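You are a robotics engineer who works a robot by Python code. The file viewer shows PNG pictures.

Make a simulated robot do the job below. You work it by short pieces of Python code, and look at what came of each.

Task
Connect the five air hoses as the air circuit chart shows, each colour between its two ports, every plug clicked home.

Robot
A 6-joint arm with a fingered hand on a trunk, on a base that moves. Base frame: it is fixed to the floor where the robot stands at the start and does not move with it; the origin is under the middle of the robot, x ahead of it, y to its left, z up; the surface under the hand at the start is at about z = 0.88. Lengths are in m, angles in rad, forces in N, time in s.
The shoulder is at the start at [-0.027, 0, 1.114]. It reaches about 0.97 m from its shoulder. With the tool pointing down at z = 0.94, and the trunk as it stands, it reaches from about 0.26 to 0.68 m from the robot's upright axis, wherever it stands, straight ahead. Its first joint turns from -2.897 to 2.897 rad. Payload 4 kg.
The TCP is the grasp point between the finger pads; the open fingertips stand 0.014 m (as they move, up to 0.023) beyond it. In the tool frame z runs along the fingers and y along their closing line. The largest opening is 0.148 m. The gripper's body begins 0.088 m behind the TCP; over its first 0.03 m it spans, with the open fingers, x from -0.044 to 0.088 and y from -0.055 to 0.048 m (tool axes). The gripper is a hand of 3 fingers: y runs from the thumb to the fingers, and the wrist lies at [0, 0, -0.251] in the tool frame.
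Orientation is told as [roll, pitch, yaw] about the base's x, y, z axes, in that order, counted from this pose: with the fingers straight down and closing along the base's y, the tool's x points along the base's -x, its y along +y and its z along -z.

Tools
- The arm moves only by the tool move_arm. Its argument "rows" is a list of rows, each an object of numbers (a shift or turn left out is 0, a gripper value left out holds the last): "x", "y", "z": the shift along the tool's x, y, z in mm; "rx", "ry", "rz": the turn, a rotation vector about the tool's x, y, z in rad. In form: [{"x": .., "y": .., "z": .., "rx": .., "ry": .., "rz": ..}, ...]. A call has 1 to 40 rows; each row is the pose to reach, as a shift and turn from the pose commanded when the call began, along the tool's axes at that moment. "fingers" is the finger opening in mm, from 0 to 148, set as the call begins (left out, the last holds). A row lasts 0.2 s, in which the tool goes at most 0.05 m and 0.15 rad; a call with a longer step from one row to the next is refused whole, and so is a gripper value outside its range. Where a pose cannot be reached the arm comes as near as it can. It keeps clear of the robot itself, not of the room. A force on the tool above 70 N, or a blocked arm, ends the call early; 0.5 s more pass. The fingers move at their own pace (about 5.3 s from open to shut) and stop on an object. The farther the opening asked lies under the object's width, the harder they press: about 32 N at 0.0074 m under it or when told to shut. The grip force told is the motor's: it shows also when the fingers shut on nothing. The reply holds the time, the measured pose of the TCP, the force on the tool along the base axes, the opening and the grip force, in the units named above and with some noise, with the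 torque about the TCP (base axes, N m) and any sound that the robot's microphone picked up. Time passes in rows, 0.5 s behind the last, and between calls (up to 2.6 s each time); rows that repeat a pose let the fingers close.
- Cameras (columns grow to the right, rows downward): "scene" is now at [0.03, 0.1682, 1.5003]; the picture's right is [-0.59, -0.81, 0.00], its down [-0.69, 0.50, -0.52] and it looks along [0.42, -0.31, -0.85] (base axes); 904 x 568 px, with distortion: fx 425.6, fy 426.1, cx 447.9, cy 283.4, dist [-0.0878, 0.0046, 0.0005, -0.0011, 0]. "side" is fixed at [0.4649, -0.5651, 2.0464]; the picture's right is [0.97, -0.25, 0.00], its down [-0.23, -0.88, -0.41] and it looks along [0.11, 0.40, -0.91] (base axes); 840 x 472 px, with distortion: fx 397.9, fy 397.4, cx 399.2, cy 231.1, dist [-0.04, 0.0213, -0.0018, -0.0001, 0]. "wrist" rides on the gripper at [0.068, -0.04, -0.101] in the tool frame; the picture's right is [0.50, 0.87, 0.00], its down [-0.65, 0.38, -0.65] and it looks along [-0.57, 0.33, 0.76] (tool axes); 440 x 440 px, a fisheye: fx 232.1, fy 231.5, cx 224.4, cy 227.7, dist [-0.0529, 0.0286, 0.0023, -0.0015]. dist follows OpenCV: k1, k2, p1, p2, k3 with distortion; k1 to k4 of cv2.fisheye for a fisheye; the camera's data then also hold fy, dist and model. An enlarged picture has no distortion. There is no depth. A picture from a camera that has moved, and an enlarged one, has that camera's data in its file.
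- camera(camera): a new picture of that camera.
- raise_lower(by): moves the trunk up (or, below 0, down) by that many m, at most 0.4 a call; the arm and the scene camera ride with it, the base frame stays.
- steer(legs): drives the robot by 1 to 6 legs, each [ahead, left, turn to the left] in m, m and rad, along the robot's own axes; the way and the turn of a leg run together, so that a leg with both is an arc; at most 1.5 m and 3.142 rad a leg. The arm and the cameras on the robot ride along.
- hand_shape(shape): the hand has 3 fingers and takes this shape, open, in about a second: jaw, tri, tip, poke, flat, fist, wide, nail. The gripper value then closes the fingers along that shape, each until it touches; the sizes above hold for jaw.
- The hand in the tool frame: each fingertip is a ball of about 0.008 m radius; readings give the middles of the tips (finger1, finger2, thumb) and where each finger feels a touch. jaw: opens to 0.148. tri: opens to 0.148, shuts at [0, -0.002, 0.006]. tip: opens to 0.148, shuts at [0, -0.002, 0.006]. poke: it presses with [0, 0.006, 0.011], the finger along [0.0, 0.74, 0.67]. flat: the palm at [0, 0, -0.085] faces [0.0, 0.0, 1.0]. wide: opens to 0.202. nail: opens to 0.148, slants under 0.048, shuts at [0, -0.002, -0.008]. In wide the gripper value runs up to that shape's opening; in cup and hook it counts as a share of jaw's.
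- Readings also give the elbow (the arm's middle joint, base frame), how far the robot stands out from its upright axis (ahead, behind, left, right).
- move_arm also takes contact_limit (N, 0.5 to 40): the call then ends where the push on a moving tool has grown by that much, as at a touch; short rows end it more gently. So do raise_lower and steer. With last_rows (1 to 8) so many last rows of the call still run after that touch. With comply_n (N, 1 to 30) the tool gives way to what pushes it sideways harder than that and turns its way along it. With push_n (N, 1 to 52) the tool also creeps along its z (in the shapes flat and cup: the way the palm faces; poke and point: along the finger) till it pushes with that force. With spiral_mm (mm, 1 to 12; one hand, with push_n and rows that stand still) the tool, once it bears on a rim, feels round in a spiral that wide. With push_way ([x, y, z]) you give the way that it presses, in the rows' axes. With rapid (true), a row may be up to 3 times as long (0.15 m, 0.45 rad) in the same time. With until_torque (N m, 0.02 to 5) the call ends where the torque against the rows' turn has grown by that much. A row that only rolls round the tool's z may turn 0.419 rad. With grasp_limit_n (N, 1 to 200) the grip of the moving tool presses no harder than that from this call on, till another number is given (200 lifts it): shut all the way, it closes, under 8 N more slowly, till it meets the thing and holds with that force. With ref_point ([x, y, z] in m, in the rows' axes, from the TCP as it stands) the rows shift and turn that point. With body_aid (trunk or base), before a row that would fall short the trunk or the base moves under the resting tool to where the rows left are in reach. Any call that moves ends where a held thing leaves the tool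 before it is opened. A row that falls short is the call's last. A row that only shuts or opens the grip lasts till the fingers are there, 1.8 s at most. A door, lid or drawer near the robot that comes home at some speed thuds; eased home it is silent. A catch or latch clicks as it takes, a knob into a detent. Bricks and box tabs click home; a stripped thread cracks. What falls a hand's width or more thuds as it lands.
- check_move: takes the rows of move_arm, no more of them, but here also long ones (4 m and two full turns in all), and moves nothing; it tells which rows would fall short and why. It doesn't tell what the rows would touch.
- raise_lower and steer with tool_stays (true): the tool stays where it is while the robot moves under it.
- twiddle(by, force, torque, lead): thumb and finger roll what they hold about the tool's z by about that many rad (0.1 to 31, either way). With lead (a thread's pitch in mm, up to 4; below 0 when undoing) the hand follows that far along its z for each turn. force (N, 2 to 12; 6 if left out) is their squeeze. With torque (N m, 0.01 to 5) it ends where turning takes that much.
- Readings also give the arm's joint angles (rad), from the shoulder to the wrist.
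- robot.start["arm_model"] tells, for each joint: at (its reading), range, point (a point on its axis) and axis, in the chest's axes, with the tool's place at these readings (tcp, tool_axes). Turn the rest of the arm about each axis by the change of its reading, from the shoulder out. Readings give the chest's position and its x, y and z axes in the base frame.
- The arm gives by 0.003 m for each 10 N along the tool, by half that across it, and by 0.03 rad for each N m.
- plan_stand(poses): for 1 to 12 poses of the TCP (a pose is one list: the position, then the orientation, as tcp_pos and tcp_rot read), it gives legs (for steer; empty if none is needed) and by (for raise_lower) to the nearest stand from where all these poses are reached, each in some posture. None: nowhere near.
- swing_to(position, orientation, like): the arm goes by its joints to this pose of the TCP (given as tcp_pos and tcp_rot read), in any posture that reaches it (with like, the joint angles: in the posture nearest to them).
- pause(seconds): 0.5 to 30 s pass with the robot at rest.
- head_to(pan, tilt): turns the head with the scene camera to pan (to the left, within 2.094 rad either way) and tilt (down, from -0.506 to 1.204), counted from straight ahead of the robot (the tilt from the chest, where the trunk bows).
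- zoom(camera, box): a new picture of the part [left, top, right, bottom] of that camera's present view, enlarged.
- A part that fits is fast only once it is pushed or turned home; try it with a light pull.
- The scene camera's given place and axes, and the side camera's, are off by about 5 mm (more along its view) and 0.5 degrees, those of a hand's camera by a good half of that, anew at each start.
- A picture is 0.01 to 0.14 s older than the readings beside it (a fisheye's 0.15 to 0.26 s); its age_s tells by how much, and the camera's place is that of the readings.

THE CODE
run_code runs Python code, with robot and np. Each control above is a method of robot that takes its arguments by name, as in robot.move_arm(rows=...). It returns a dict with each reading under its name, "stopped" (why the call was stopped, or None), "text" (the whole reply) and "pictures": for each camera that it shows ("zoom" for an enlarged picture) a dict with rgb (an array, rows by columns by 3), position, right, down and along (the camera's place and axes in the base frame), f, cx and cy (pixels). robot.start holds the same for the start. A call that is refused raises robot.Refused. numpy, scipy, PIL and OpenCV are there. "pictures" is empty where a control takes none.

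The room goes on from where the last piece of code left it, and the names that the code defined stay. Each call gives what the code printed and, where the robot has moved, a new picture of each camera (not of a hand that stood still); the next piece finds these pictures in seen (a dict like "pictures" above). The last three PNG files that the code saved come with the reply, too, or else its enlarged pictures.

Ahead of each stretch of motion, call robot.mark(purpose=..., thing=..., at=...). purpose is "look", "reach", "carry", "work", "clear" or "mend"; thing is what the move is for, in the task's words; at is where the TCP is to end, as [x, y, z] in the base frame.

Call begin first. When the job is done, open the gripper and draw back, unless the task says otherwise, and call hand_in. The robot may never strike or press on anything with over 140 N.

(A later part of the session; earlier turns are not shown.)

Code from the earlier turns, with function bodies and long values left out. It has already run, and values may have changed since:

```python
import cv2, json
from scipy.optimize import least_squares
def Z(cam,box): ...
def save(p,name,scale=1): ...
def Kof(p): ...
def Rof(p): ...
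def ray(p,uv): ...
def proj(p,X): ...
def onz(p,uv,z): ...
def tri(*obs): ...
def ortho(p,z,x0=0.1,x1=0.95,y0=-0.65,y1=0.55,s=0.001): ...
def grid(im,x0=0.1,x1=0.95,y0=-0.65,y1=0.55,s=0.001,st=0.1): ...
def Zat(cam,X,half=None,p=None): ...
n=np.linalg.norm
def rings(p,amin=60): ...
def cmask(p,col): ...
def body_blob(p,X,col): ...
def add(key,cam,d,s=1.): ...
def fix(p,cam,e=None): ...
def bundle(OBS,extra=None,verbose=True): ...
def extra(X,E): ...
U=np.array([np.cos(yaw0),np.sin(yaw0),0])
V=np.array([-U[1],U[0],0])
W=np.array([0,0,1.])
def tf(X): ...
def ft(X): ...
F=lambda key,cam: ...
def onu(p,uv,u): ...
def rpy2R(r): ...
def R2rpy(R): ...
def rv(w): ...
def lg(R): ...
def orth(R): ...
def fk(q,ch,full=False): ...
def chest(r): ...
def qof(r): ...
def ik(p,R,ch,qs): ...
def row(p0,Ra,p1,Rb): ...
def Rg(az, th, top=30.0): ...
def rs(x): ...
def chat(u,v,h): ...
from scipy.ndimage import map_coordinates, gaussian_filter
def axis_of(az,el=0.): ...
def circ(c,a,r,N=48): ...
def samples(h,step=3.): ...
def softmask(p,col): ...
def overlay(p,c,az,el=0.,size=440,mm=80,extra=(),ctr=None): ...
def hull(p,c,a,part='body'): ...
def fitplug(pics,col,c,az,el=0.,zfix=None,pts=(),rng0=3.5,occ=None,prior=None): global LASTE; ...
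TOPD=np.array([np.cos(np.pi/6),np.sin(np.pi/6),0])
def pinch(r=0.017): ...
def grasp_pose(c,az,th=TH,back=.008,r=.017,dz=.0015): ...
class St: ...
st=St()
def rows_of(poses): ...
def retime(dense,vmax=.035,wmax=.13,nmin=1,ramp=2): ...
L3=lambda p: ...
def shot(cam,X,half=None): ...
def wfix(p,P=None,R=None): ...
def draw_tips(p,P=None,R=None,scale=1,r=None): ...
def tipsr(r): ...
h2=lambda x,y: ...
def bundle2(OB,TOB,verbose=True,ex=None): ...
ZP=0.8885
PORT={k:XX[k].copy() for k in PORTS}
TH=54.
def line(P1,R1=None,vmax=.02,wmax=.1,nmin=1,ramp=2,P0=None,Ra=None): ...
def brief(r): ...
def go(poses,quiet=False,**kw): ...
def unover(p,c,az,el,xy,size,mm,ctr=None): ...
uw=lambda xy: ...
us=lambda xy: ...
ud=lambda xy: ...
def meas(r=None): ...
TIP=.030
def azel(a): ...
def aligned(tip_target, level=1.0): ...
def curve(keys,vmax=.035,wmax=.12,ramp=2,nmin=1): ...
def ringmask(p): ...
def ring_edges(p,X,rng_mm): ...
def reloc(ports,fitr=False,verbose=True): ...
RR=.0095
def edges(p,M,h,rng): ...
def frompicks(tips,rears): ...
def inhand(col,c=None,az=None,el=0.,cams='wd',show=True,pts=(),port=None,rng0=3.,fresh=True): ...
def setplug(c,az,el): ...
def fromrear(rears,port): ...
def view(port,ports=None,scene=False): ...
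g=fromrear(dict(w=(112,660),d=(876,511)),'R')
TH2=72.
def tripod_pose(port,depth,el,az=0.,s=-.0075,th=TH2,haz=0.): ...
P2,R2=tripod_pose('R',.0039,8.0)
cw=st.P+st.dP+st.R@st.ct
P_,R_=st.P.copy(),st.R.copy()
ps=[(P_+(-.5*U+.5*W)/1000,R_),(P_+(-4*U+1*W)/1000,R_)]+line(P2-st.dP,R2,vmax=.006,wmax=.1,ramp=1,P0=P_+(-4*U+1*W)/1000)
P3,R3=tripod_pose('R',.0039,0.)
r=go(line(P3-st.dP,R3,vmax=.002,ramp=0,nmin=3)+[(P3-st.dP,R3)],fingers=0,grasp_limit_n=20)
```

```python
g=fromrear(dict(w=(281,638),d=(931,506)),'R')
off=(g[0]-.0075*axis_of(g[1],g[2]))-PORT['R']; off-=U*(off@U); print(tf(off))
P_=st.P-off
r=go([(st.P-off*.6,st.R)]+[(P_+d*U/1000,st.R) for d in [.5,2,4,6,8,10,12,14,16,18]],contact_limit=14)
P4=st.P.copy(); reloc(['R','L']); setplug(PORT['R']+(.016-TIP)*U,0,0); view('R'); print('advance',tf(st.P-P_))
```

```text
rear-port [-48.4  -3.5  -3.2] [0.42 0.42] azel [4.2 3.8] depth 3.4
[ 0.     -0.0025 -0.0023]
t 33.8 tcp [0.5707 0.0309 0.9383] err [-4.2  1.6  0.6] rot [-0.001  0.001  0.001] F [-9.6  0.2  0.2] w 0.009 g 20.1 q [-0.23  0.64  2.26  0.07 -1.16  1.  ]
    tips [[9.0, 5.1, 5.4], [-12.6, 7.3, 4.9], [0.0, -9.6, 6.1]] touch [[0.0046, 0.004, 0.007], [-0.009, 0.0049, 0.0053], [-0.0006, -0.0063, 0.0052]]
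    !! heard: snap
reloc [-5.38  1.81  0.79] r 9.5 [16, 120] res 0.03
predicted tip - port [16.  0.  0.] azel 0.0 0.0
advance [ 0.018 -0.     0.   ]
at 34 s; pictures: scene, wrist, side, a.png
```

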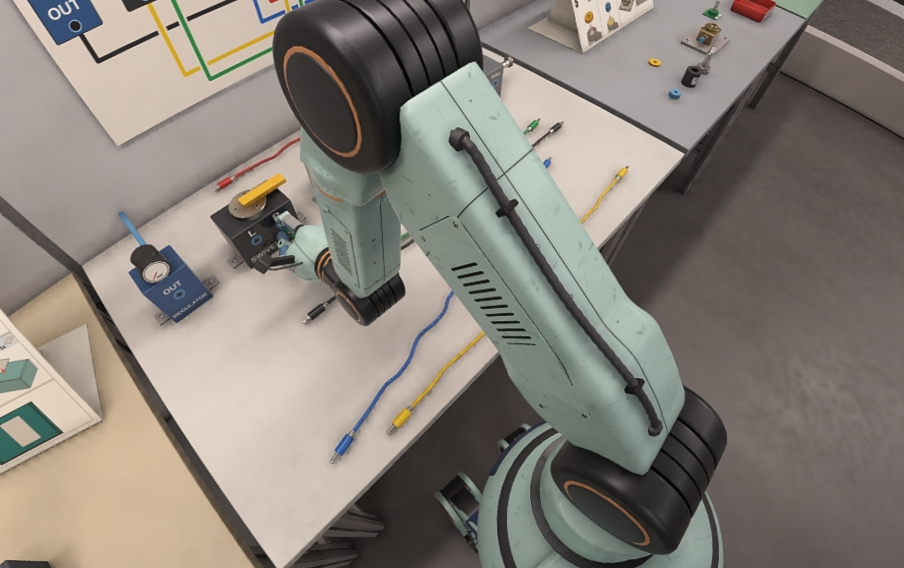

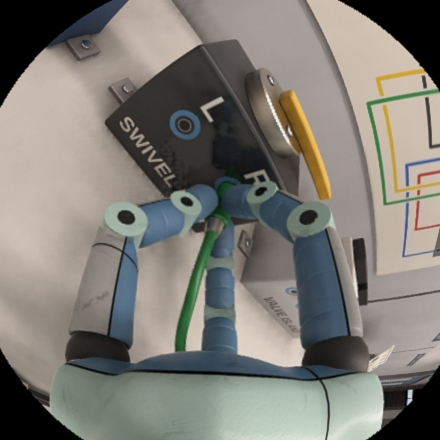

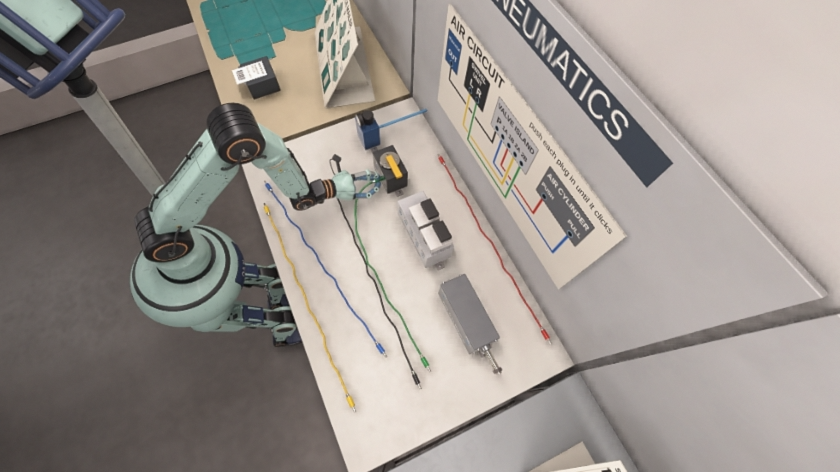

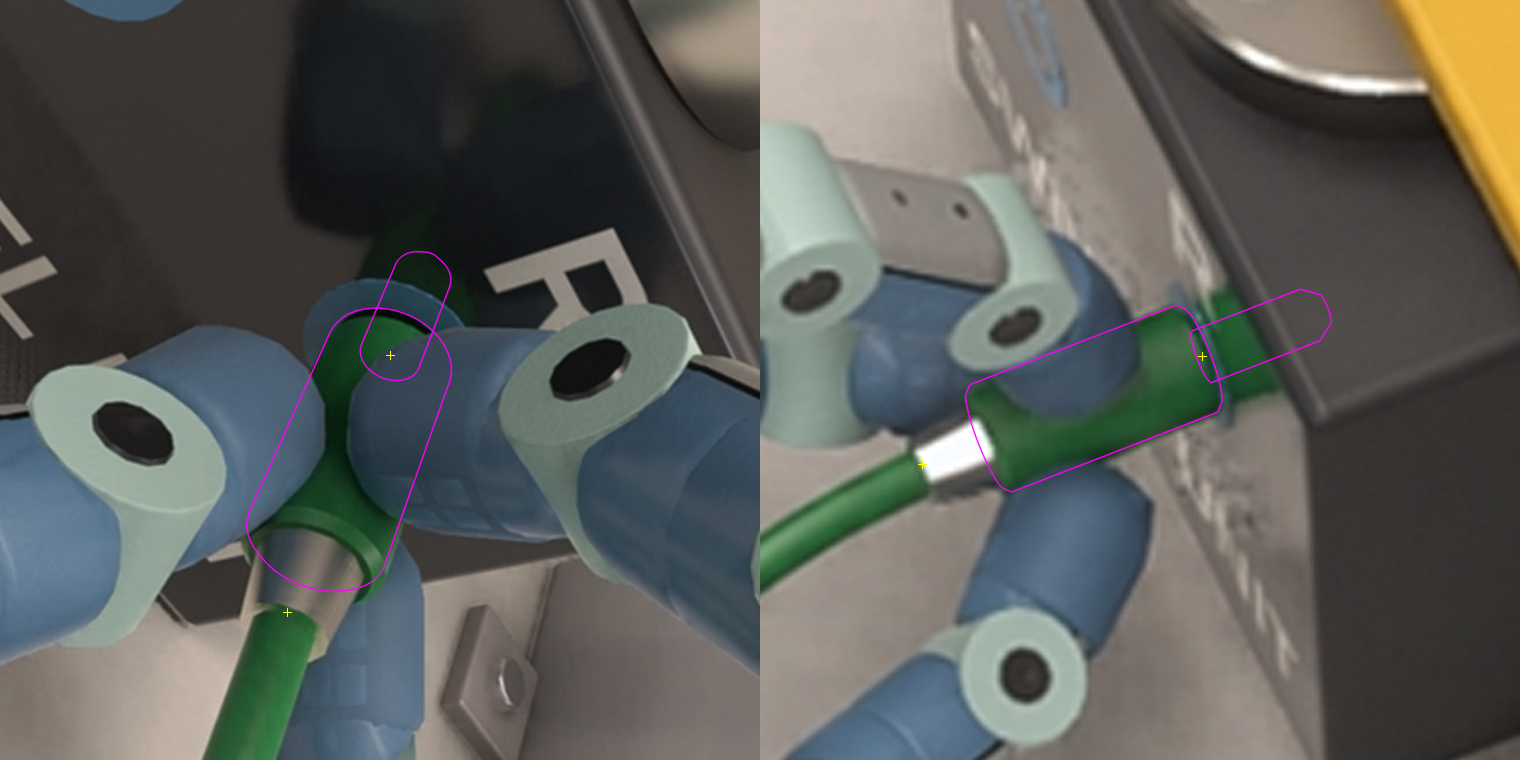

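```python
robot.mark(purpose='work',thing='light pull on green hose plug in R',at=L3(st.P-.008*U))
P_=st.P.copy()
r=go([(P_-d*U/1000,st.R) for d in [3,6,8]])
reloc(['R','L']); setplug(PORT['R']+(.016-TIP)*U,0,0); view('R')
def topview(name='b.png',u0=.12,u1=.9,v0=-.78,v1=.38,z=.885,s=.001):
    p=fix(Z('side',[200,80,600,472]),'side'); p=fix(robot.camera(camera='side')['pictures']['side'],'side')
    us=np.arange(u1,u0,-s);vs=np.arange(v1,v0,-s); A,B=np.meshgrid(us,vs,indexing='ij'); X=ft(np.c_[A.ravel(),B.ravel(),np.full(A.size,z)])
    out=np.zeros(A.shape+(3,),np.uint8)
    for box in [[200,70,560,272],[240,270,600,472],[220,170,580,372]]:
        p=fix(Z('side',box),'side'); uv=proj(p,X).reshape(A.shape+(2,)).astype(np.float32); H,Wd=p['rgb'].shape[:2]
        m=(uv[...,0]>2)&(uv[...,0]<Wd-3)&(uv[...,1]>2)&(uv[...,1]<H-3)
        out[m]=cv2.remap(np.asarray(p['rgb']).astype(np.uint8),uv[...,0],uv[...,1],cv2.INTER_CUBIC)[m]
    im=out.copy()
    for x in np.arange(np.ceil(u0*10)/10,u1,.1):
        r_=int(round((u1-x)/s));cv2.line(im,(0,r_),(im.shape[1],r_),(0,200,200),1);cv2.putText(im,'%.1f'%x,(2,r_-2),0,0.45,(255,0,0),1)
    for y in np.arange(np.ceil(v0*10)/10,v1,.1):
        c_=int(round((v1-y)/s));cv2.line(im,(c_,0),(c_,im.shape[0]),(0,200,200),1);cv2.putText(im,'%.1f'%y,(c_+2,12),0,0.45,(255,0,0),1)
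    save(cv2.addWeighted(im,.55,out,.45,0),name)
topview()
```

```text
t 34.9 tcp [0.5706 0.0298 0.9381] err [3.7 0.5 0.4] rot [-0.001 -0.002  0.002] F [ 4.1  1.6 -1.2] w 0.0087 g 19.7 q [-0.23  0.64  2.28  0.07 -1.17  1.01]
    tips [[9.0, 5.1, 5.4], [-13.1, 6.7, 5.2], [0.0, -9.6, 6.1]] touch [[0.0041, 0.0042, 0.0063], [-0.0087, 0.0057, 0.0042], [-0.0011, -0.006, 0.0055]]
reloc [-0.14  0.18 -0.33] r 9.5 [13, 12] res 0.14
predicted tip - port [16.  0.  0.] azel 0.0 0.0
at 35 s; pictures: scene, wrist, side, a.png, b.png
```

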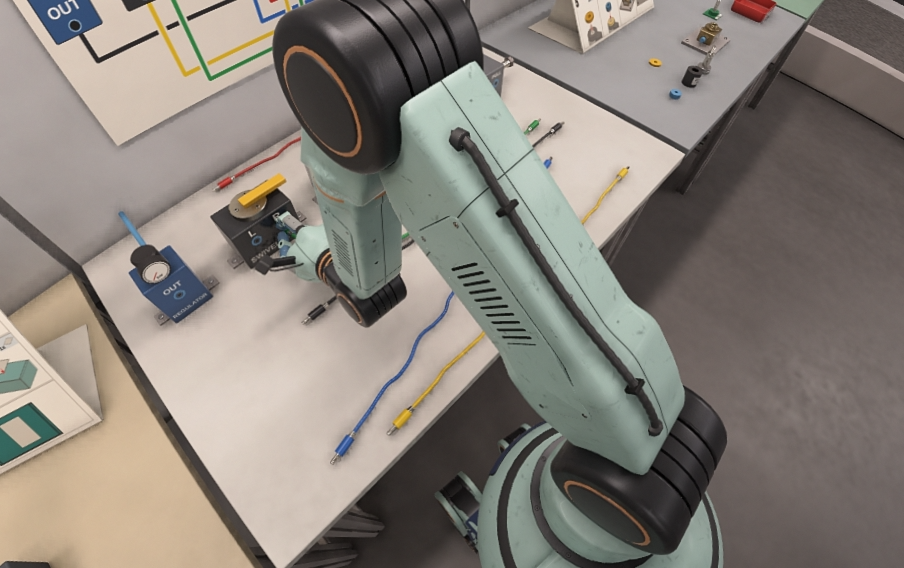

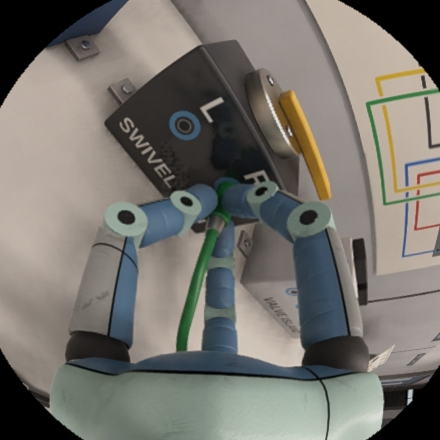

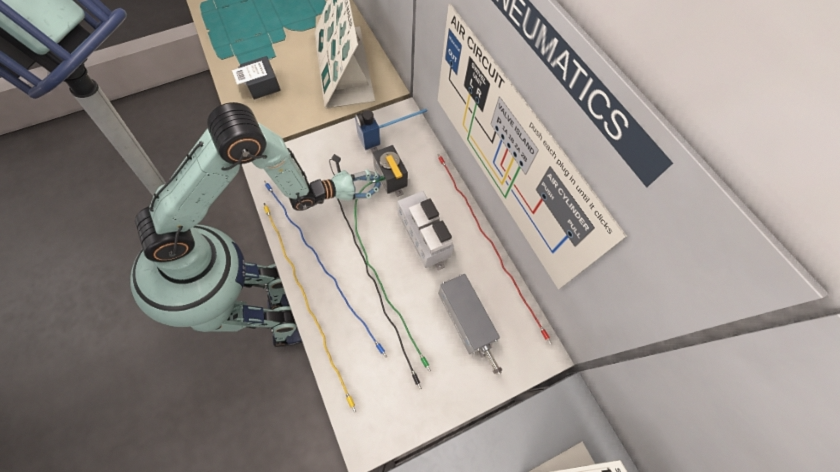

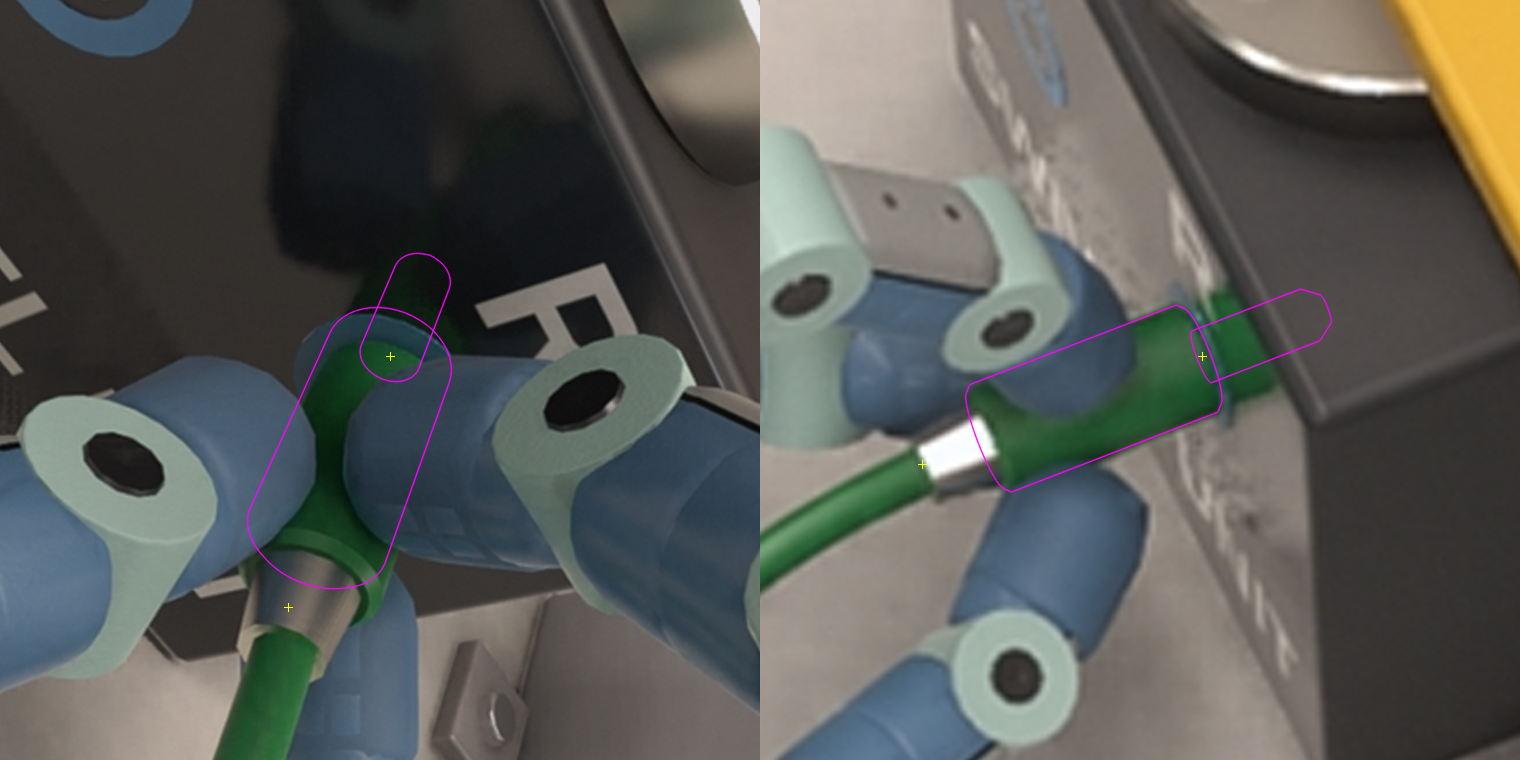

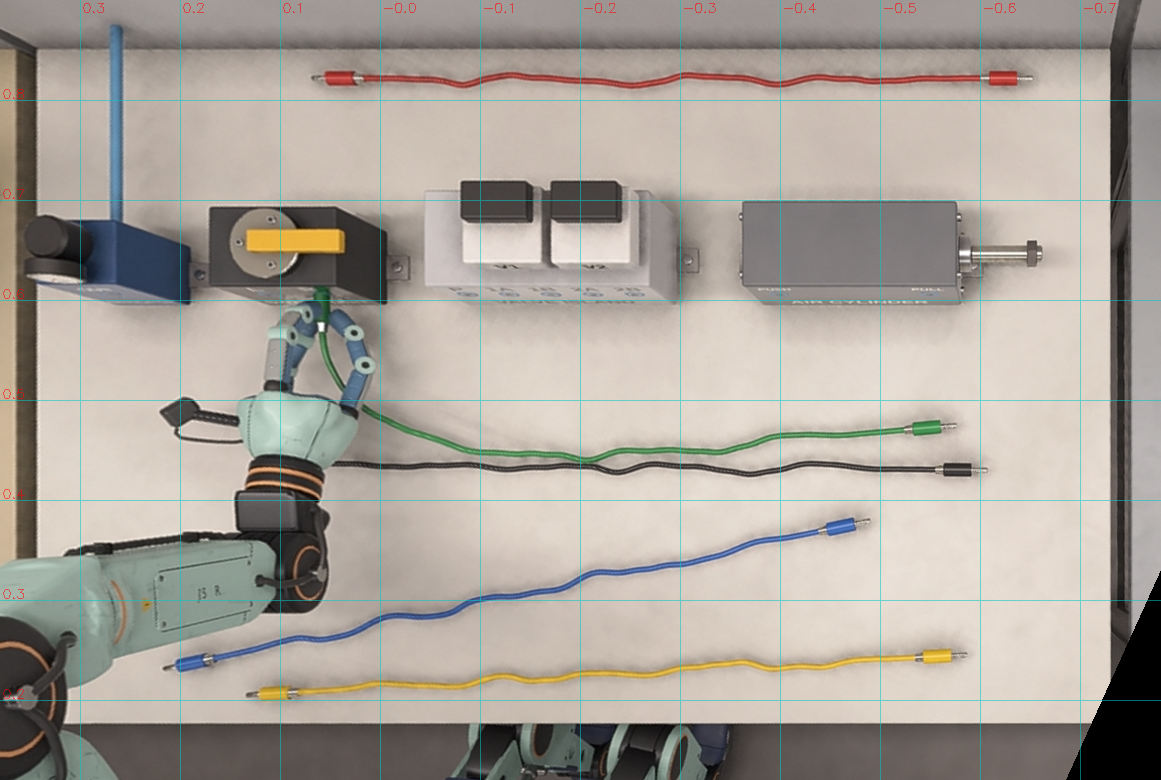

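```python
BOX={'reg':([.596,.19,.88],[.66,.265,.98]),'gauge':([.594,.205,.98],[.66,.25,1.025]),'swivel':([.596,-.007,.88],[.672,.112,.97]),'lever':([.605,-.012,.97],[.665,.085,.992]),
     'valve':([.596,-.296,.88],[.687,-.088,.97]),'vbody':([.612,-.29,.97],[.685,-.135,1.0]),'coil':([.645,-.285,1.0],[.685,-.14,1.015]),'cyl':([.596,-.582,.88],[.677,-.383,.97]),'rod':([.62,-.66,.915],[.65,-.58,.945]),
     'wall':([.853,-1,.5],[1,1,2]),'table':([.177,-1,.85],[1,1,.881])}
def hand_spheres(P,R,w=.024):
    r=.008+w/2; S=[]
    for nm,d in [('f1',TOPD),('f2',TOPD*[-1,1,1]),('th',np.array([0,-1.,0]))]:
        S+=[(nm+'tip',d*r+[0,0,.006],.009),(nm+'dip',d*(r+.0155)+[0,0,-.009],.009),(nm+'pip',d*.051+[0,0,-.04],.011),(nm+'base',d*.042+[0,0,-.08],.012)]
    S+=[('palm',[0,0,-.115],.052),('neck',[0,0,-.16],.04),('neck2',[0,0,-.2],.047),('wrist',[0,0,-.251],.06),('cam',[.076,-.044,-.112],.022)]
    return [(k,P+R@np.array(x),rr) for k,x,rr in S]
def bdist(X,b): X=tf(X); return n(np.maximum(0,np.maximum(np.array(b[0])-X,X-np.array(b[1]))))
def vet(ps,ch=None,q=None,w=.024,skip=('table',),quiet=False):
    ch=ch or chest(st.last); q=qof(st.last) if q is None else q; worst={}; emax=0; dq=0; Q=[]
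    for i,(P,R) in enumerate(ps):
        q2,e=ik(P,R,ch,q); dq=max(dq,abs(q2-q).max()); q=q2; emax=max(emax,e); Q.append(q); J=fk(q,ch,True)[2]
        S=hand_spheres(P,R,w)+[('fore',J[3]+f*(J[4]-J[3]),.05) for f in (0,.25,.5,.75)]+[('elbow',J[2],.075)]
        for k,X,rr in S:
            for b in BOX:
                if b=='table' and k[2:] in ('tip','dip'): continue
                d=bdist(X,BOX[b])-rr
                if d<worst.get(b,(9,))[0]: worst[b]=(round(d*1e3),k,i) if False else (d,k,i)
    Q=np.array(Q)
    if not quiet: print('rows',len(ps),'ik err %.4f max dq %.2f'%(emax,dq),'qmin',Q.min(0).round(2),'qmax',Q.max(0).round(2),{b:(round(v[0]*1e3),v[1],v[2]) for b,v in worst.items() if v[0]<.03})
    return emax,dq,worst,q
def findplug(col,uvz,az,cams=('side',),name='c.png'):
    X=ft([uvz[0],uvz[1],ZP]); pics=[fix(shot(k,X),k) for k in cams]
    ce=body_blob(pics[0],X,col)
    if ce is not None: X=onz(pics[0],ce,ZP)
    global edges
    keep=edges
    if col=='b': edges=edges_plain
    try: c,az,el,ne,md=fitplug(pics,col,X,az,zfix=ZP)
    finally: edges=keep
    print('found',col,tf(c),round(az,1),ne,round(md,2)); save(np.hstack([overlay(p,c,az,mm=120) for p in pics]),name); return c,az
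def edges_plain(p,M,h,rng):
    pts,nn=samples(h,2.); d=np.arange(-rng,rng+.01,.25); out=[]
    for q,m in zip(pts,nn):
        xy=q+np.outer(d,m); v=map_coordinates(M,[xy[:,1],xy[:,0]],order=1,mode='nearest'); i=np.where((v[:-1]>0)&(v[1:]<=0))[0]
        if len(i): j=i[np.argmin(abs(d[i]))]; out.append(q+m*(d[j]+.25*v[j]/(v[j]-v[j+1])))
    return out
def slerp(Ra,Rb,f): return Ra@rv(f*lg(Ra.T@Rb))
DP0=ft([0,.0015,.0008]); ZP=.888
c_,az_=findplug('g',(.472,-.546),-87)
pg,Rgl=grasp_pose(c_-DP0,az_,TH,back=.008); pg[2]=.9
st.dP=DP0.copy()
Pr=st.P+.0025*U
def leave_and_reach(pg,Rgl,az,via=(),h=.055):
    a=axis_of(az); P_,R_=st.P.copy(),st.R.copy(); Pr=P_+.002*U
    st.P=Pr; ps=curve([(Pr-.018*U+h*W,Rg(0,64))]+list(via)+[(pg-.025*a+.035*W,Rgl),(pg,Rgl)],vmax=.04,wmax=.125,ramp=3); st.P=P_
    return [(Pr,R_)]*2,ps
rel,ps=leave_and_reach(pg,Rgl,az_,via=[(ft([.50,-.27,.99]),Rg(-48,57))])
e=vet(ps)
if e[0]<1e-3 and e[1]<.4:
    robot.mark(purpose='clear',thing='green hose plug in R',at=L3(ps[2][0]))
    r=go(rel,fingers=24,grasp_limit_n=5)
    robot.mark(purpose='reach',thing='green hose, right plug',at=L3(pg))
    r=go(ps)
    c,az,el=inhand('g',c_,az_)
```

```text
found g [ 0.4726 -0.5465  0.888 ] -85.0 [77] 0.09
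rows 21 ik err 0.0000 max dq 0.19 qmin [-0.29  0.33  1.43  0.08 -1.13  0.09] qmax [ 0.44  0.87  2.36  1.61 -0.58  1.  ] {'swivel': (9, 'f1tip', 0), 'lever': (18, 'f1tip', 0), 'table': (11, 'f2pip', 20)}
t 35.8 tcp [0.5688 0.0276 0.9395] err [-0.1 -1.6  1.8] rot [ 0.    -0.002 -0.001] F [-0.9 -0.1  0.3] w 0.0263 g 0.0 q [-0.23  0.63  2.28  0.06 -1.17  1.01]
    tips [[15.8, 10.3, 5.8], [-19.1, 9.4, 5.9], [0.1, -19.5, 5.0]] touch None
t 40.4 tcp [ 0.4729 -0.5395  0.9009] err [1.  0.7 0.9] rot [ 0.003  0.    -0.   ] F [0.  0.1 1.6] w 0.0252 g 0.1 q [ 0.44  0.88  1.42  1.61 -0.62  0.09]
    tips [[16.6, 9.8, 3.6], [-16.9, 9.0, 6.0], [-0.2, -19.2, 5.4]] touch [None, None, [-0.0055, -0.0211, 0.0159]]
plug [ 0.4695 -0.5469  0.8875] az -87.9 el -4.1 [90, 6] 0.2 | pinch back 9.5 lat -2.8 up 1.3 | top finger gap 14.4, behind front 1.8
at 40 s; pictures: scene, wrist, side, c.png, a.png
```

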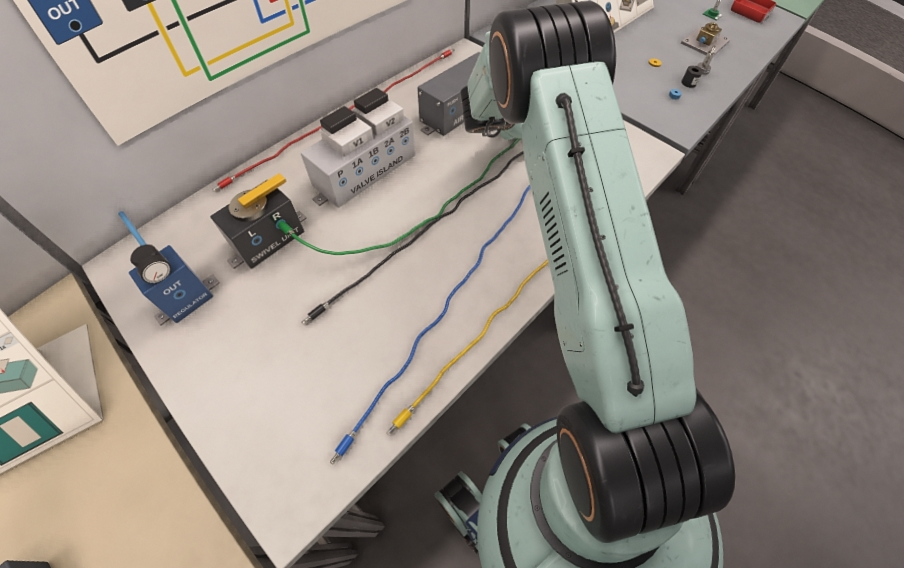

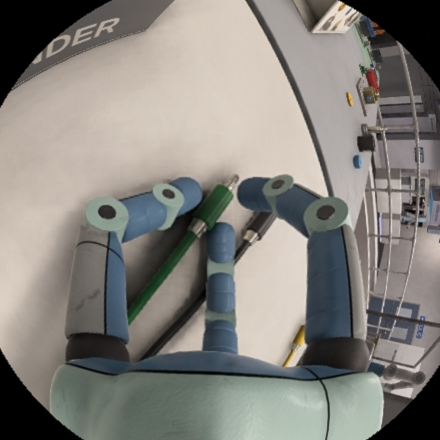

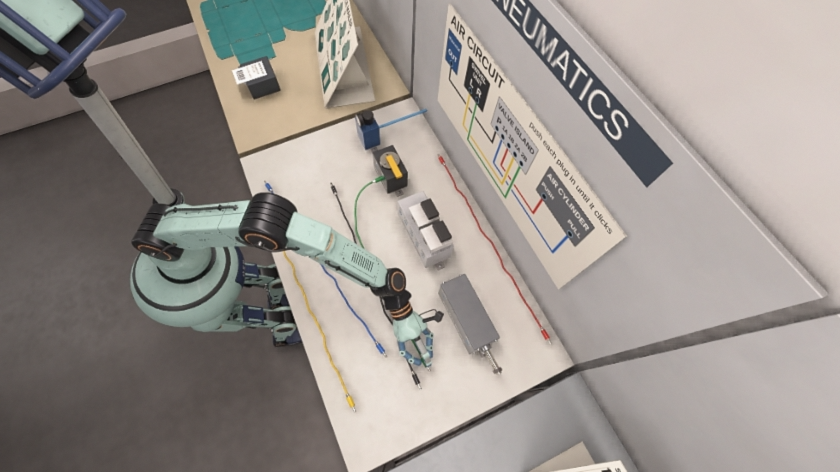

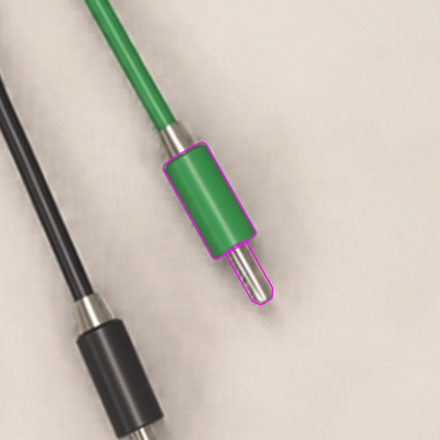

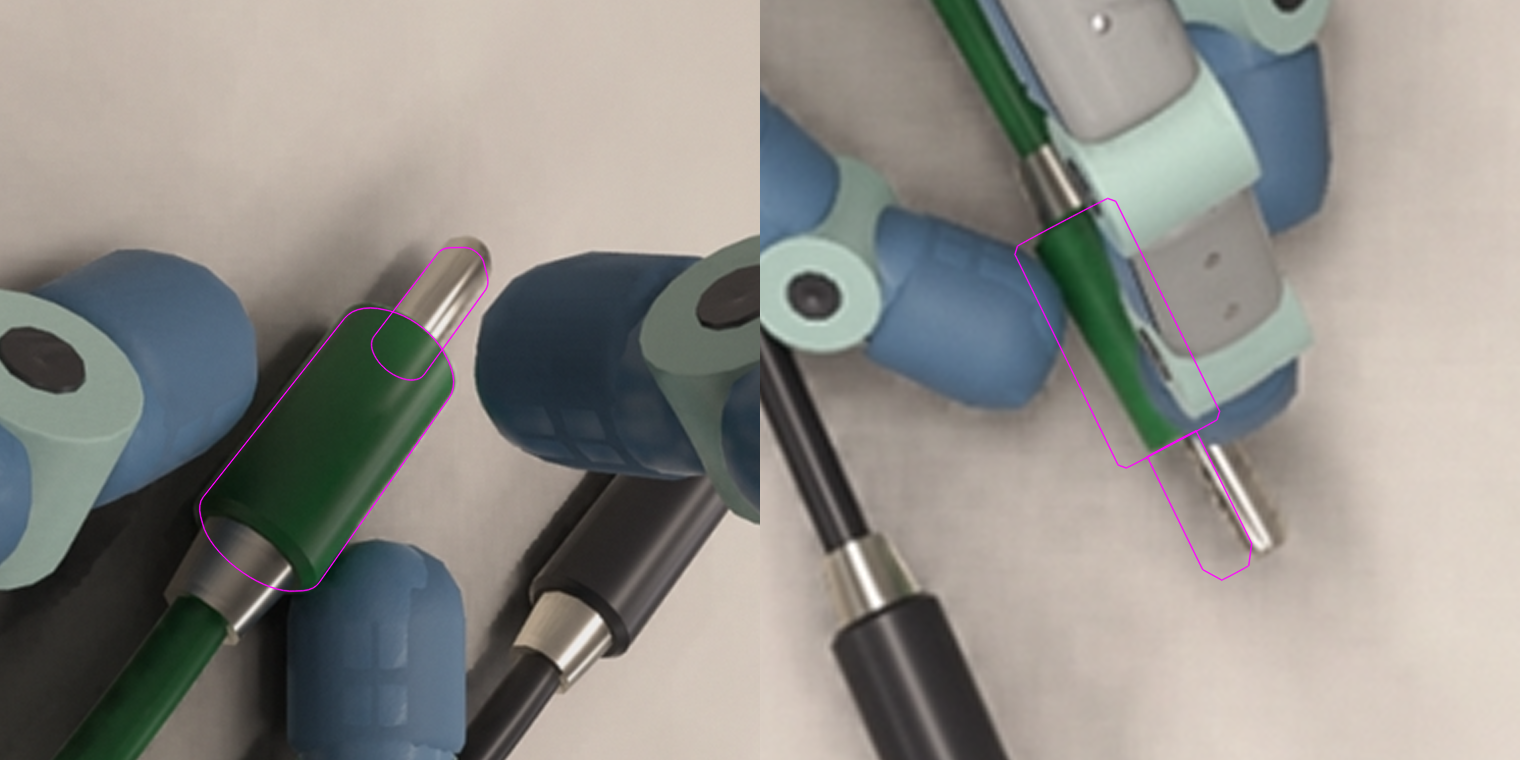

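```python
def ontable(col,c,az,z=.8868):
    global edges
    Wp=fix(wfix(Z('wrist',[165,130,295,260])),'wrist'); keep=edges; tp=np.array(st.last['fingertips'])
    def occ(p):
        if col not in 'bk': return []
        return [cv2.convexHull(proj(p,np.vstack([circ(st.P+st.R@t,p['along'],.0095),circ(st.P+st.R@(t+np.r_[t[:2]/n(t[:2])*.015,-.014]),p['along'],.0095)])).astype(np.float32)) for t in tp]
    c,az,el,ne,md=fitplug([Wp],col,c,az,zfix=z,occ=occ); save(overlay(Wp,c,az,size=600,mm=75),'c.png')
    p2,_=grasp_pose(c,azel(st.R[:,2])[0],TH,back=.008); d=p2-st.P; d[2]=0; a=axis_of(azel(st.R[:,2])[0])
    print('on table',tf(c),round(az,1),ne,round(md,2),'hand should go: along %.1f left %.1f'%(d@a*1e3,d@np.cross(W,a)*1e3)); return c,az,d
c,az,d=ontable('g',c_-DP0,az_)
def close_pinch(d,lim=5,sink=.003):
    P_=st.P.copy()
    r=go([(P_+d*min(1,(i+1)/2)-sink*f*W,st.R) for i,f in enumerate([.2,.5,.8,1,1])],fingers=10,grasp_limit_n=lim)
    t=r.get('touch'); tp=np.array(r['fingertips'])
    ok=bool(t and t[1] and t[2] and n(tp[1]-tp[2])>.022)
    print('pinch dist %.1f'%(n(tp[1]-tp[2])*1e3),'ok',ok)
    a=axis_of(azel(st.R[:,2])[0]); st.at=st.R.T@a; st.ct=(tp[1]+tp[2])/2+.0065*st.at-.002*st.R.T@W
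    return ok
if n(d)<.004:
    ok=close_pinch(d)
    view(None)
```

```text
on table [ 0.4695 -0.5479  0.8868] -84.9 [88] 0.18 hand should go: along -0.4 left -3.0
t 41.7 tcp [ 0.4708 -0.5396  0.8982] err [2.  0.5 1.2] rot [ 0.003  0.    -0.   ] F [0.6 1.  3.1] w 0.0149 g 4.6 q [ 0.45  0.87  1.43  1.58 -0.61  0.12]
    tips [[6.9, 5.5, 2.5], [-10.1, 8.5, 4.3], [-0.3, -14.3, 5.4]] touch [None, [-0.0084, 0.0045, 0.0066], [-0.0039, -0.0104, 0.0091]]
pinch dist 24.8 ok True
at 42 s; pictures: scene, wrist, side, c.png, a.png
```

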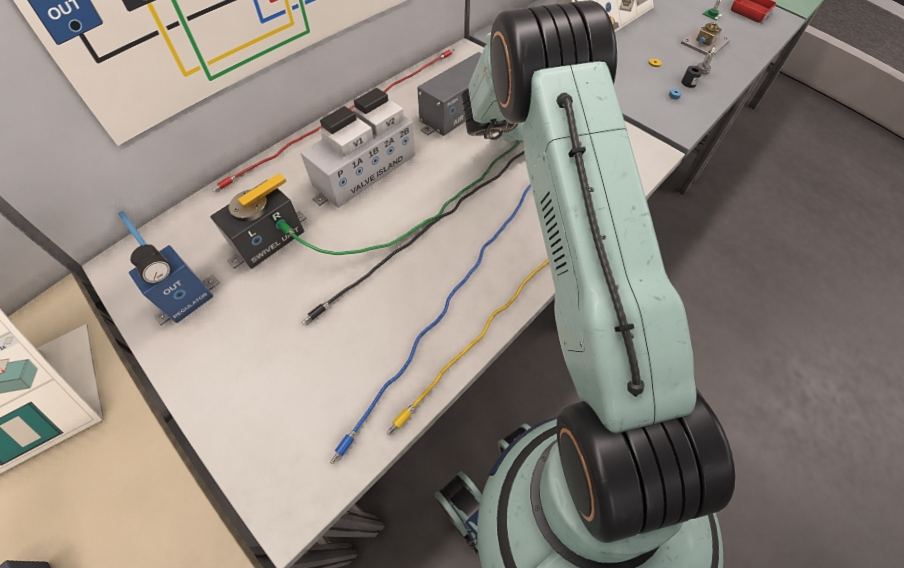

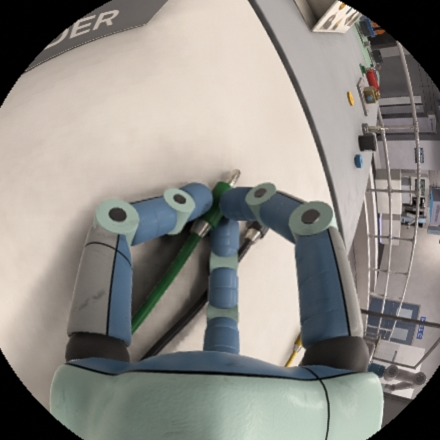

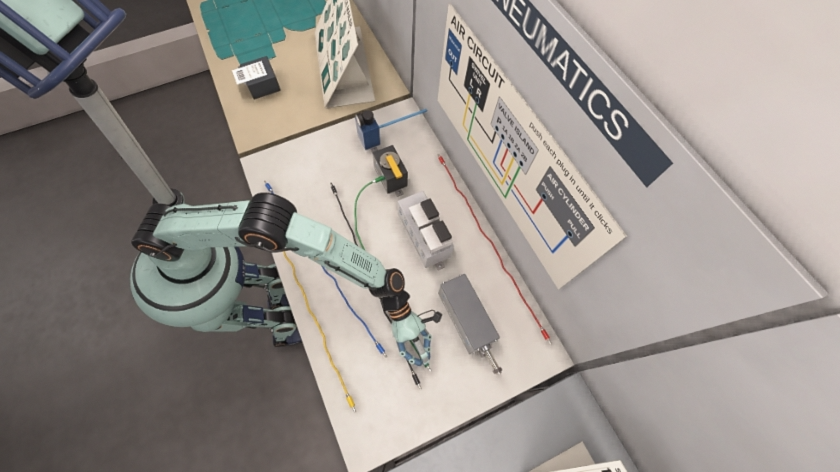

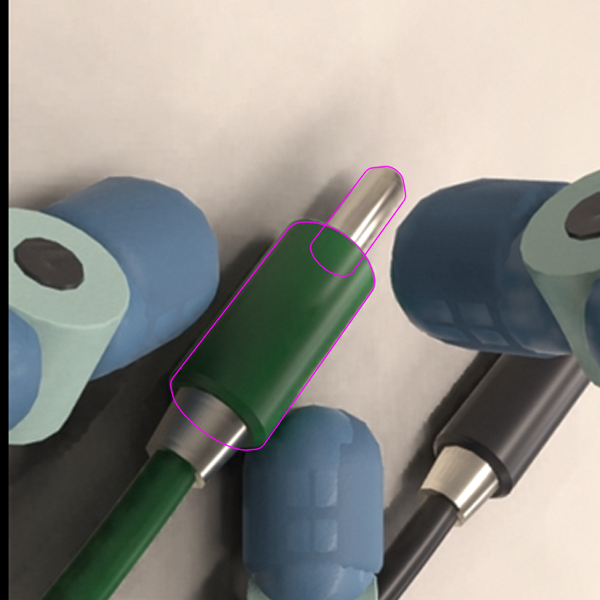

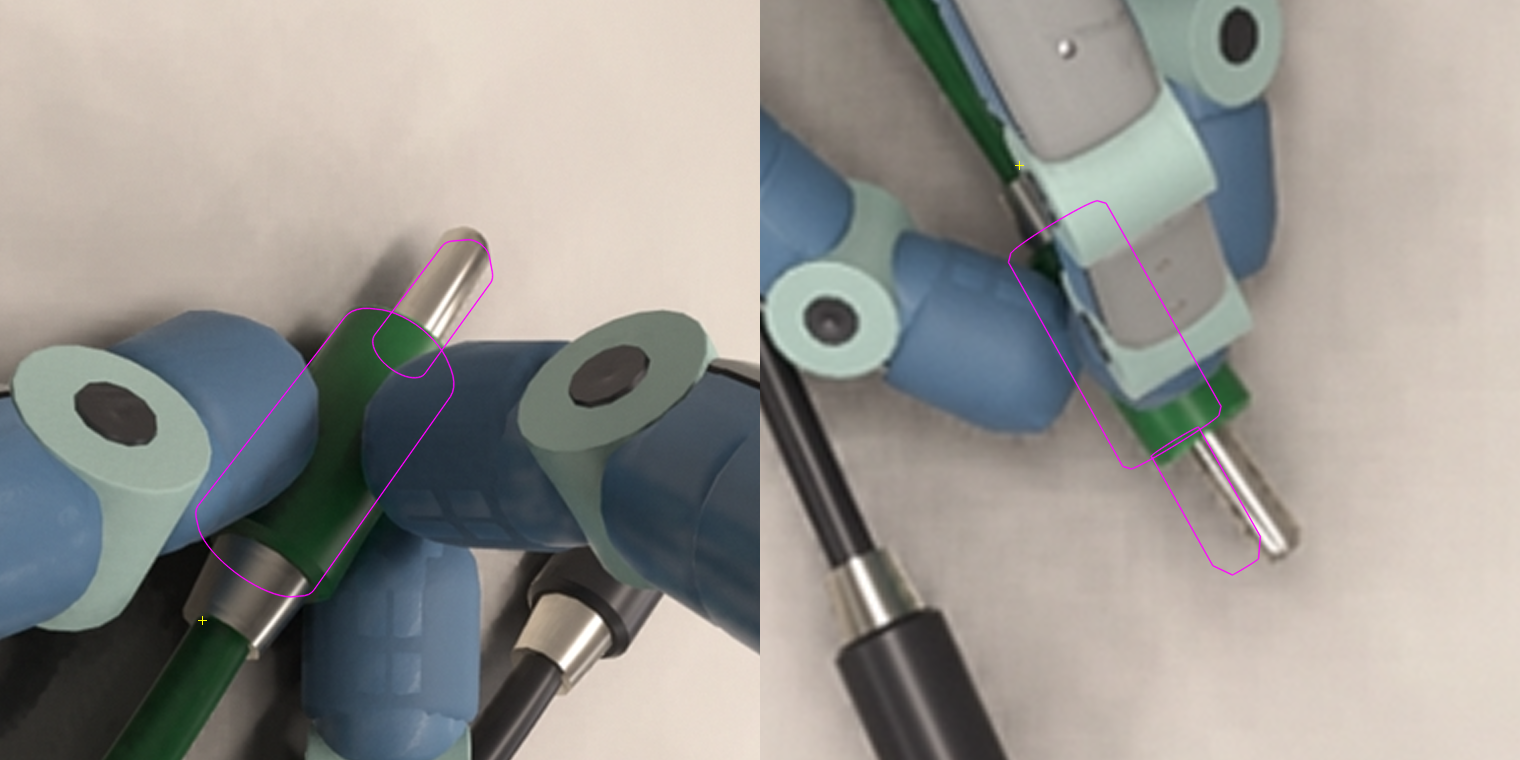

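```python
def reloc(ports,verbose=True,init=None):
    full=fix(wfix(robot.camera(camera='wrist')['pictures']['wrist']),'wrist'); zs=[]
    for k in ports:
        u=proj(full,PORT[k]); zs.append(Z('wrist',[u[0]-40,u[1]-40,u[0]+40,u[1]+40]))
    cp=lambda z,x: fix(wfix(z,st.P+x[:3]/1000),'wrist'); best=None
    for x in [st.dP*1000,(meas()[0]-st.P+DP0*.5)*1000]:
        x0=(meas()[0]-st.P)*500+DP0*700
        for rng in [3,2,.8]:
            E=[]
            for z,k in zip(zs,ports):
                p=cp(z,x); s=p['f']/np.dot(PORT[k]-p['position'],p['along'])/1000
                E.append((edges(p,ringmask(p),cv2.convexHull(proj(p,circ(PORT[k],U,RR)).astype(np.float32)),max(2,rng*s)),s))
            def res(x):
                r=[]
                for z,k,(e,s) in zip(zs,ports,E):
                    h=cv2.convexHull(proj(cp(z,x),circ(PORT[k],U,RR)).astype(np.float32)); r+=[cv2.pointPolygonTest(h,(float(q[0]),float(q[1])),True)/s/.15 for q in e]
                return np.array(r+list((x-x0)/5)*60)
            so=least_squares(res,x,lambda x:np.array([(res(x+e)-res(x-e))/.04 for e in np.eye(3)*.02]).T,loss='soft_l1' if rng>1 else 'cauchy',max_nfev=15); x=so.x
        m=sum(len(e[0]) for e in E); good=int((abs(so.fun[:m])<1.5).sum())
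        if best is None or good>best[0]: best=(good,x,[len(e[0]) for e in E])
    st.dP=best[1]/1000
    if verbose: print('reloc',tf(best[1]).round(2),best[2],'good',best[0])
    return st.dP
def carry_to(port,haz,via=(),gap=.009,lift=.045,wmax=.11,vmax=.03,dz=-.002):
    R1=Rg(haz,TH); P1=PORT[port]-gap*U+dz*W-R1@st.ct-TIP*U-DP0
    ps=curve([(st.P+lift*W,slerp(st.R,R1,.04))]+list(via)+[(P1-.02*U+.004*W,slerp(R1,st.R,.03)),(P1,R1)],wmax=wmax,vmax=vmax,ramp=3); return ps
ps=carry_to('2B',3,via=[(ft([.49,-.41,.965]),Rg(-42,TH))])
e=vet(ps,w=.012)
if e[0]<1e-3 and e[1]<.4:
    robot.mark(purpose='carry',thing='green hose, right plug to valve island 2B',at=L3(ps[-1][0]))
    r=go(ps); view('2B',['2B','2A','1B'])
```

```text
rows 19 ik err 0.0000 max dq 0.26 qmin [ 0.45  0.48  1.45 -1.12 -0.68  0.06] qmax [ 0.49  0.86  2.1   1.58 -0.38  1.65] {'valve': (24, 'f1tip', 18), 'table': (15, 'f2pip', 0)}
t 45.9 tcp [ 0.5506 -0.2726  0.9418] err [ 0.7  0.7 -0.3] rot [ 0.006 -0.003 -0.002] F [ 0.7 -0.6  0.3] w 0.0131 g 3.3 q [ 0.49  0.59  1.92 -1.12 -0.68  1.66]
    tips [[9.6, 6.1, 3.8], [-9.5, 8.7, 5.2], [0.3, -13.9, 6.2]] touch [None, [-0.0094, 0.0032, 0.0067], [-0.003, -0.0095, 0.0077]]
reloc [1.33 1.1  0.96] [104, 120, 120] good 244
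predicted tip - port [-7.7  1.2 -1.8] azel 3.0 0.0
at 46 s; pictures: scene, wrist, side, a.png
```

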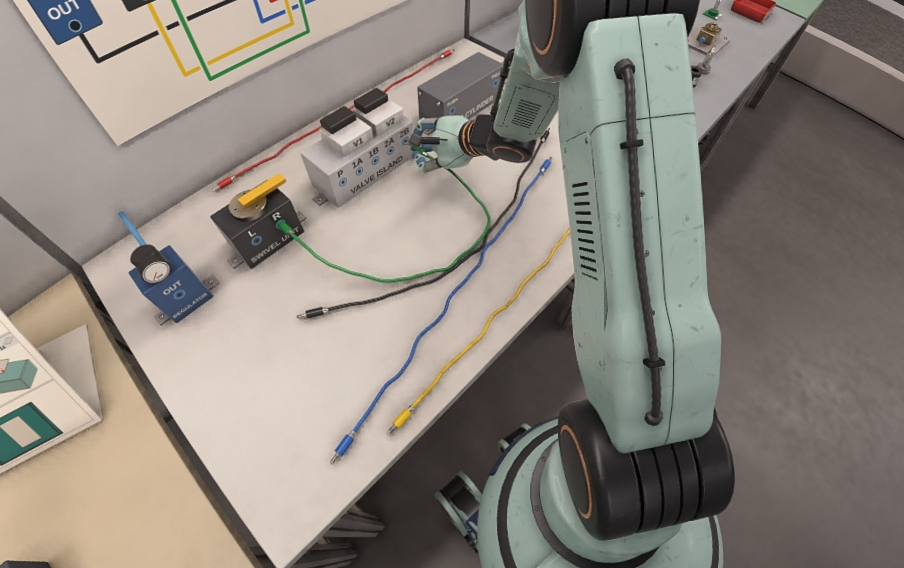

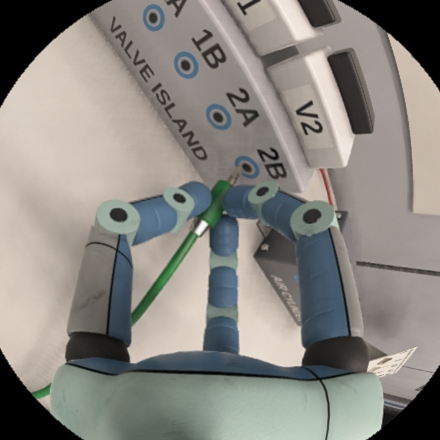

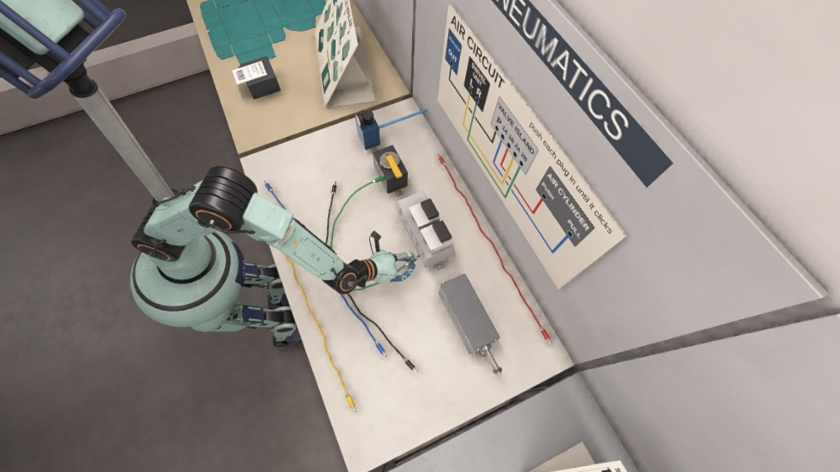

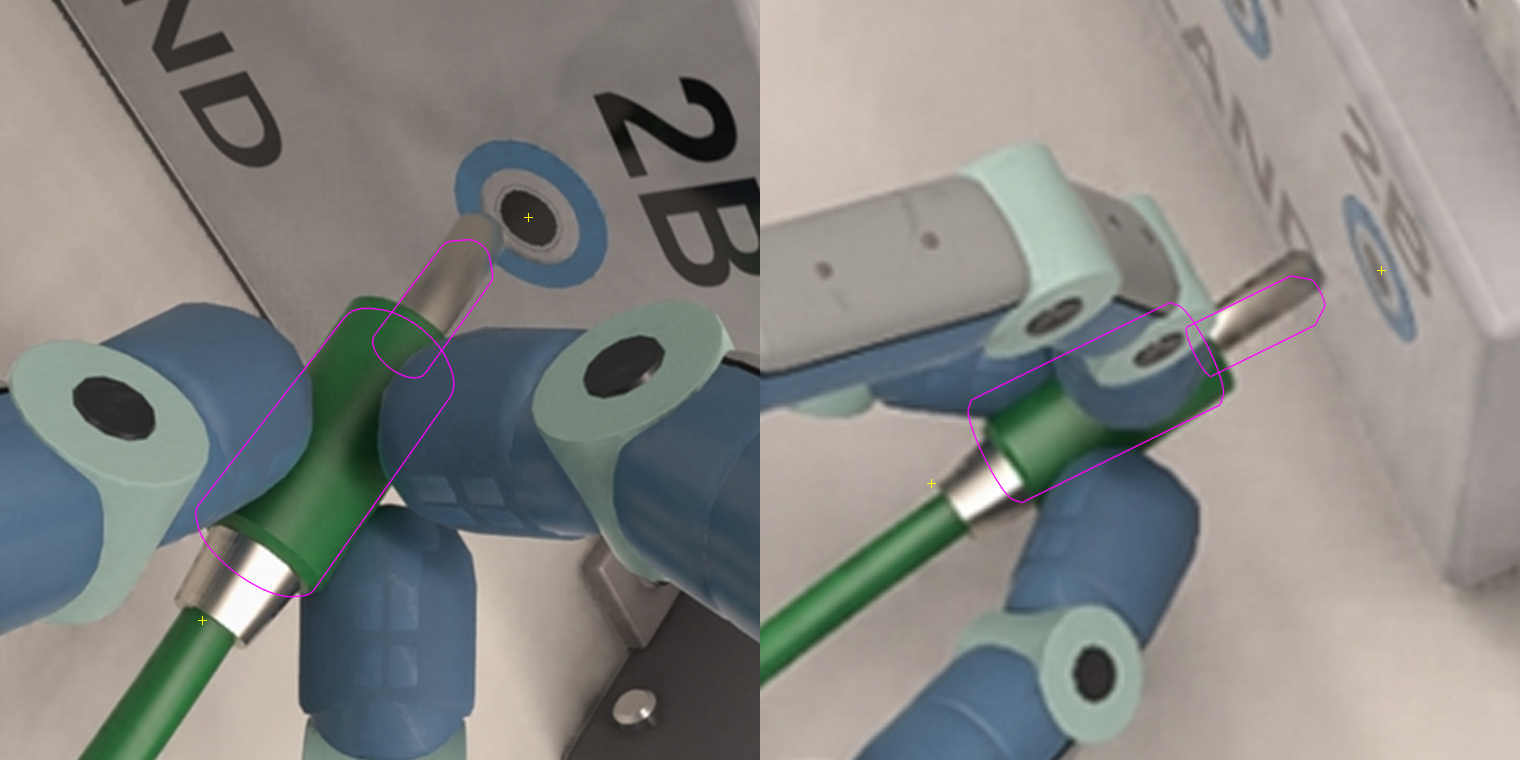

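```python
reloc(['2B','2A'])
g=frompicks(dict(w=(484,223),d=(1313,264)),dict(w=(213,620),d=(955,508))); setplug(*g)
def pinchinfo():
    tp=np.array(st.last['fingertips']); mid=(tp[1]+tp[2])/2; q=st.ct+st.at*((mid-st.ct)@st.at); d=st.R@(mid-q)
    print('pinch back %.1f, off (v,z) %.1f %.1f'%((st.ct-mid)@st.at*1e3,d@V*1e3,d[2]*1e3))
pinchinfo(); print(tf(PORT['2B']))
```

```text
reloc [1.2  1.19 0.97] [103, 120] good 204
picks: len 51.6 [0.11 0.11] [0.19 0.19] azel [9.5 6.2] tip [ 0.5888 -0.2675  0.9357]
pinch back 6.2, off (v,z) 1.4 3.6
[ 0.5958 -0.2715  0.9352]
at 46 s; pictures: 280_zoom.png, 281_zoom.png
```

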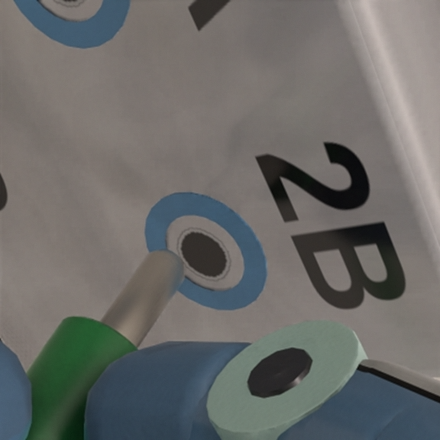

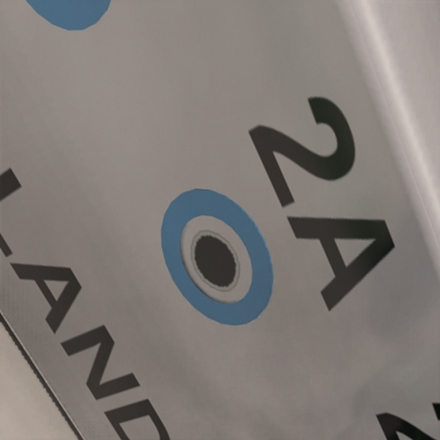

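```python
def enter(port,level=.7,depth=.0058,pre=.0025):
    P1,R1=aligned(PORT[port]-pre*U,level=level); P1=P1-st.dP
    robot.mark(purpose='work',thing='set the plug into port '+port,at=L3(P1+(pre+depth)*U))
    ps=line(P1,R1,vmax=.005,wmax=.07,ramp=1); N=int(np.ceil((pre+depth)/.0018))
    ps+=[(P1+(pre+depth)*(i+1)/N*U,R1) for i in range(N)]
    return go(ps,contact_limit=4)
r=enter('2B'); view('2B',['2B','2A'])
```

```text
t 48.4 tcp [ 0.5622 -0.272   0.9439] err [-1.  -1.  -0.5] rot [-0.001  0.001  0.001] F [-1.6  0.3  0.2] w 0.0129 g 4.2 q [ 0.4   0.54  1.92 -0.94 -0.46  1.67]
    tips [[9.6, 6.1, 3.8], [-9.5, 8.7, 5.2], [0.3, -13.9, 6.2]] touch [None, [-0.0086, 0.0031, 0.0061], [-0.0032, -0.0084, 0.0073]]
reloc [-0.02  1.64  0.66] [84, 119] good 194
predicted tip - port [ 4.6  0.5 -0.3] azel -0.0 1.9
at 48 s; pictures: scene, wrist, side, a.png
```

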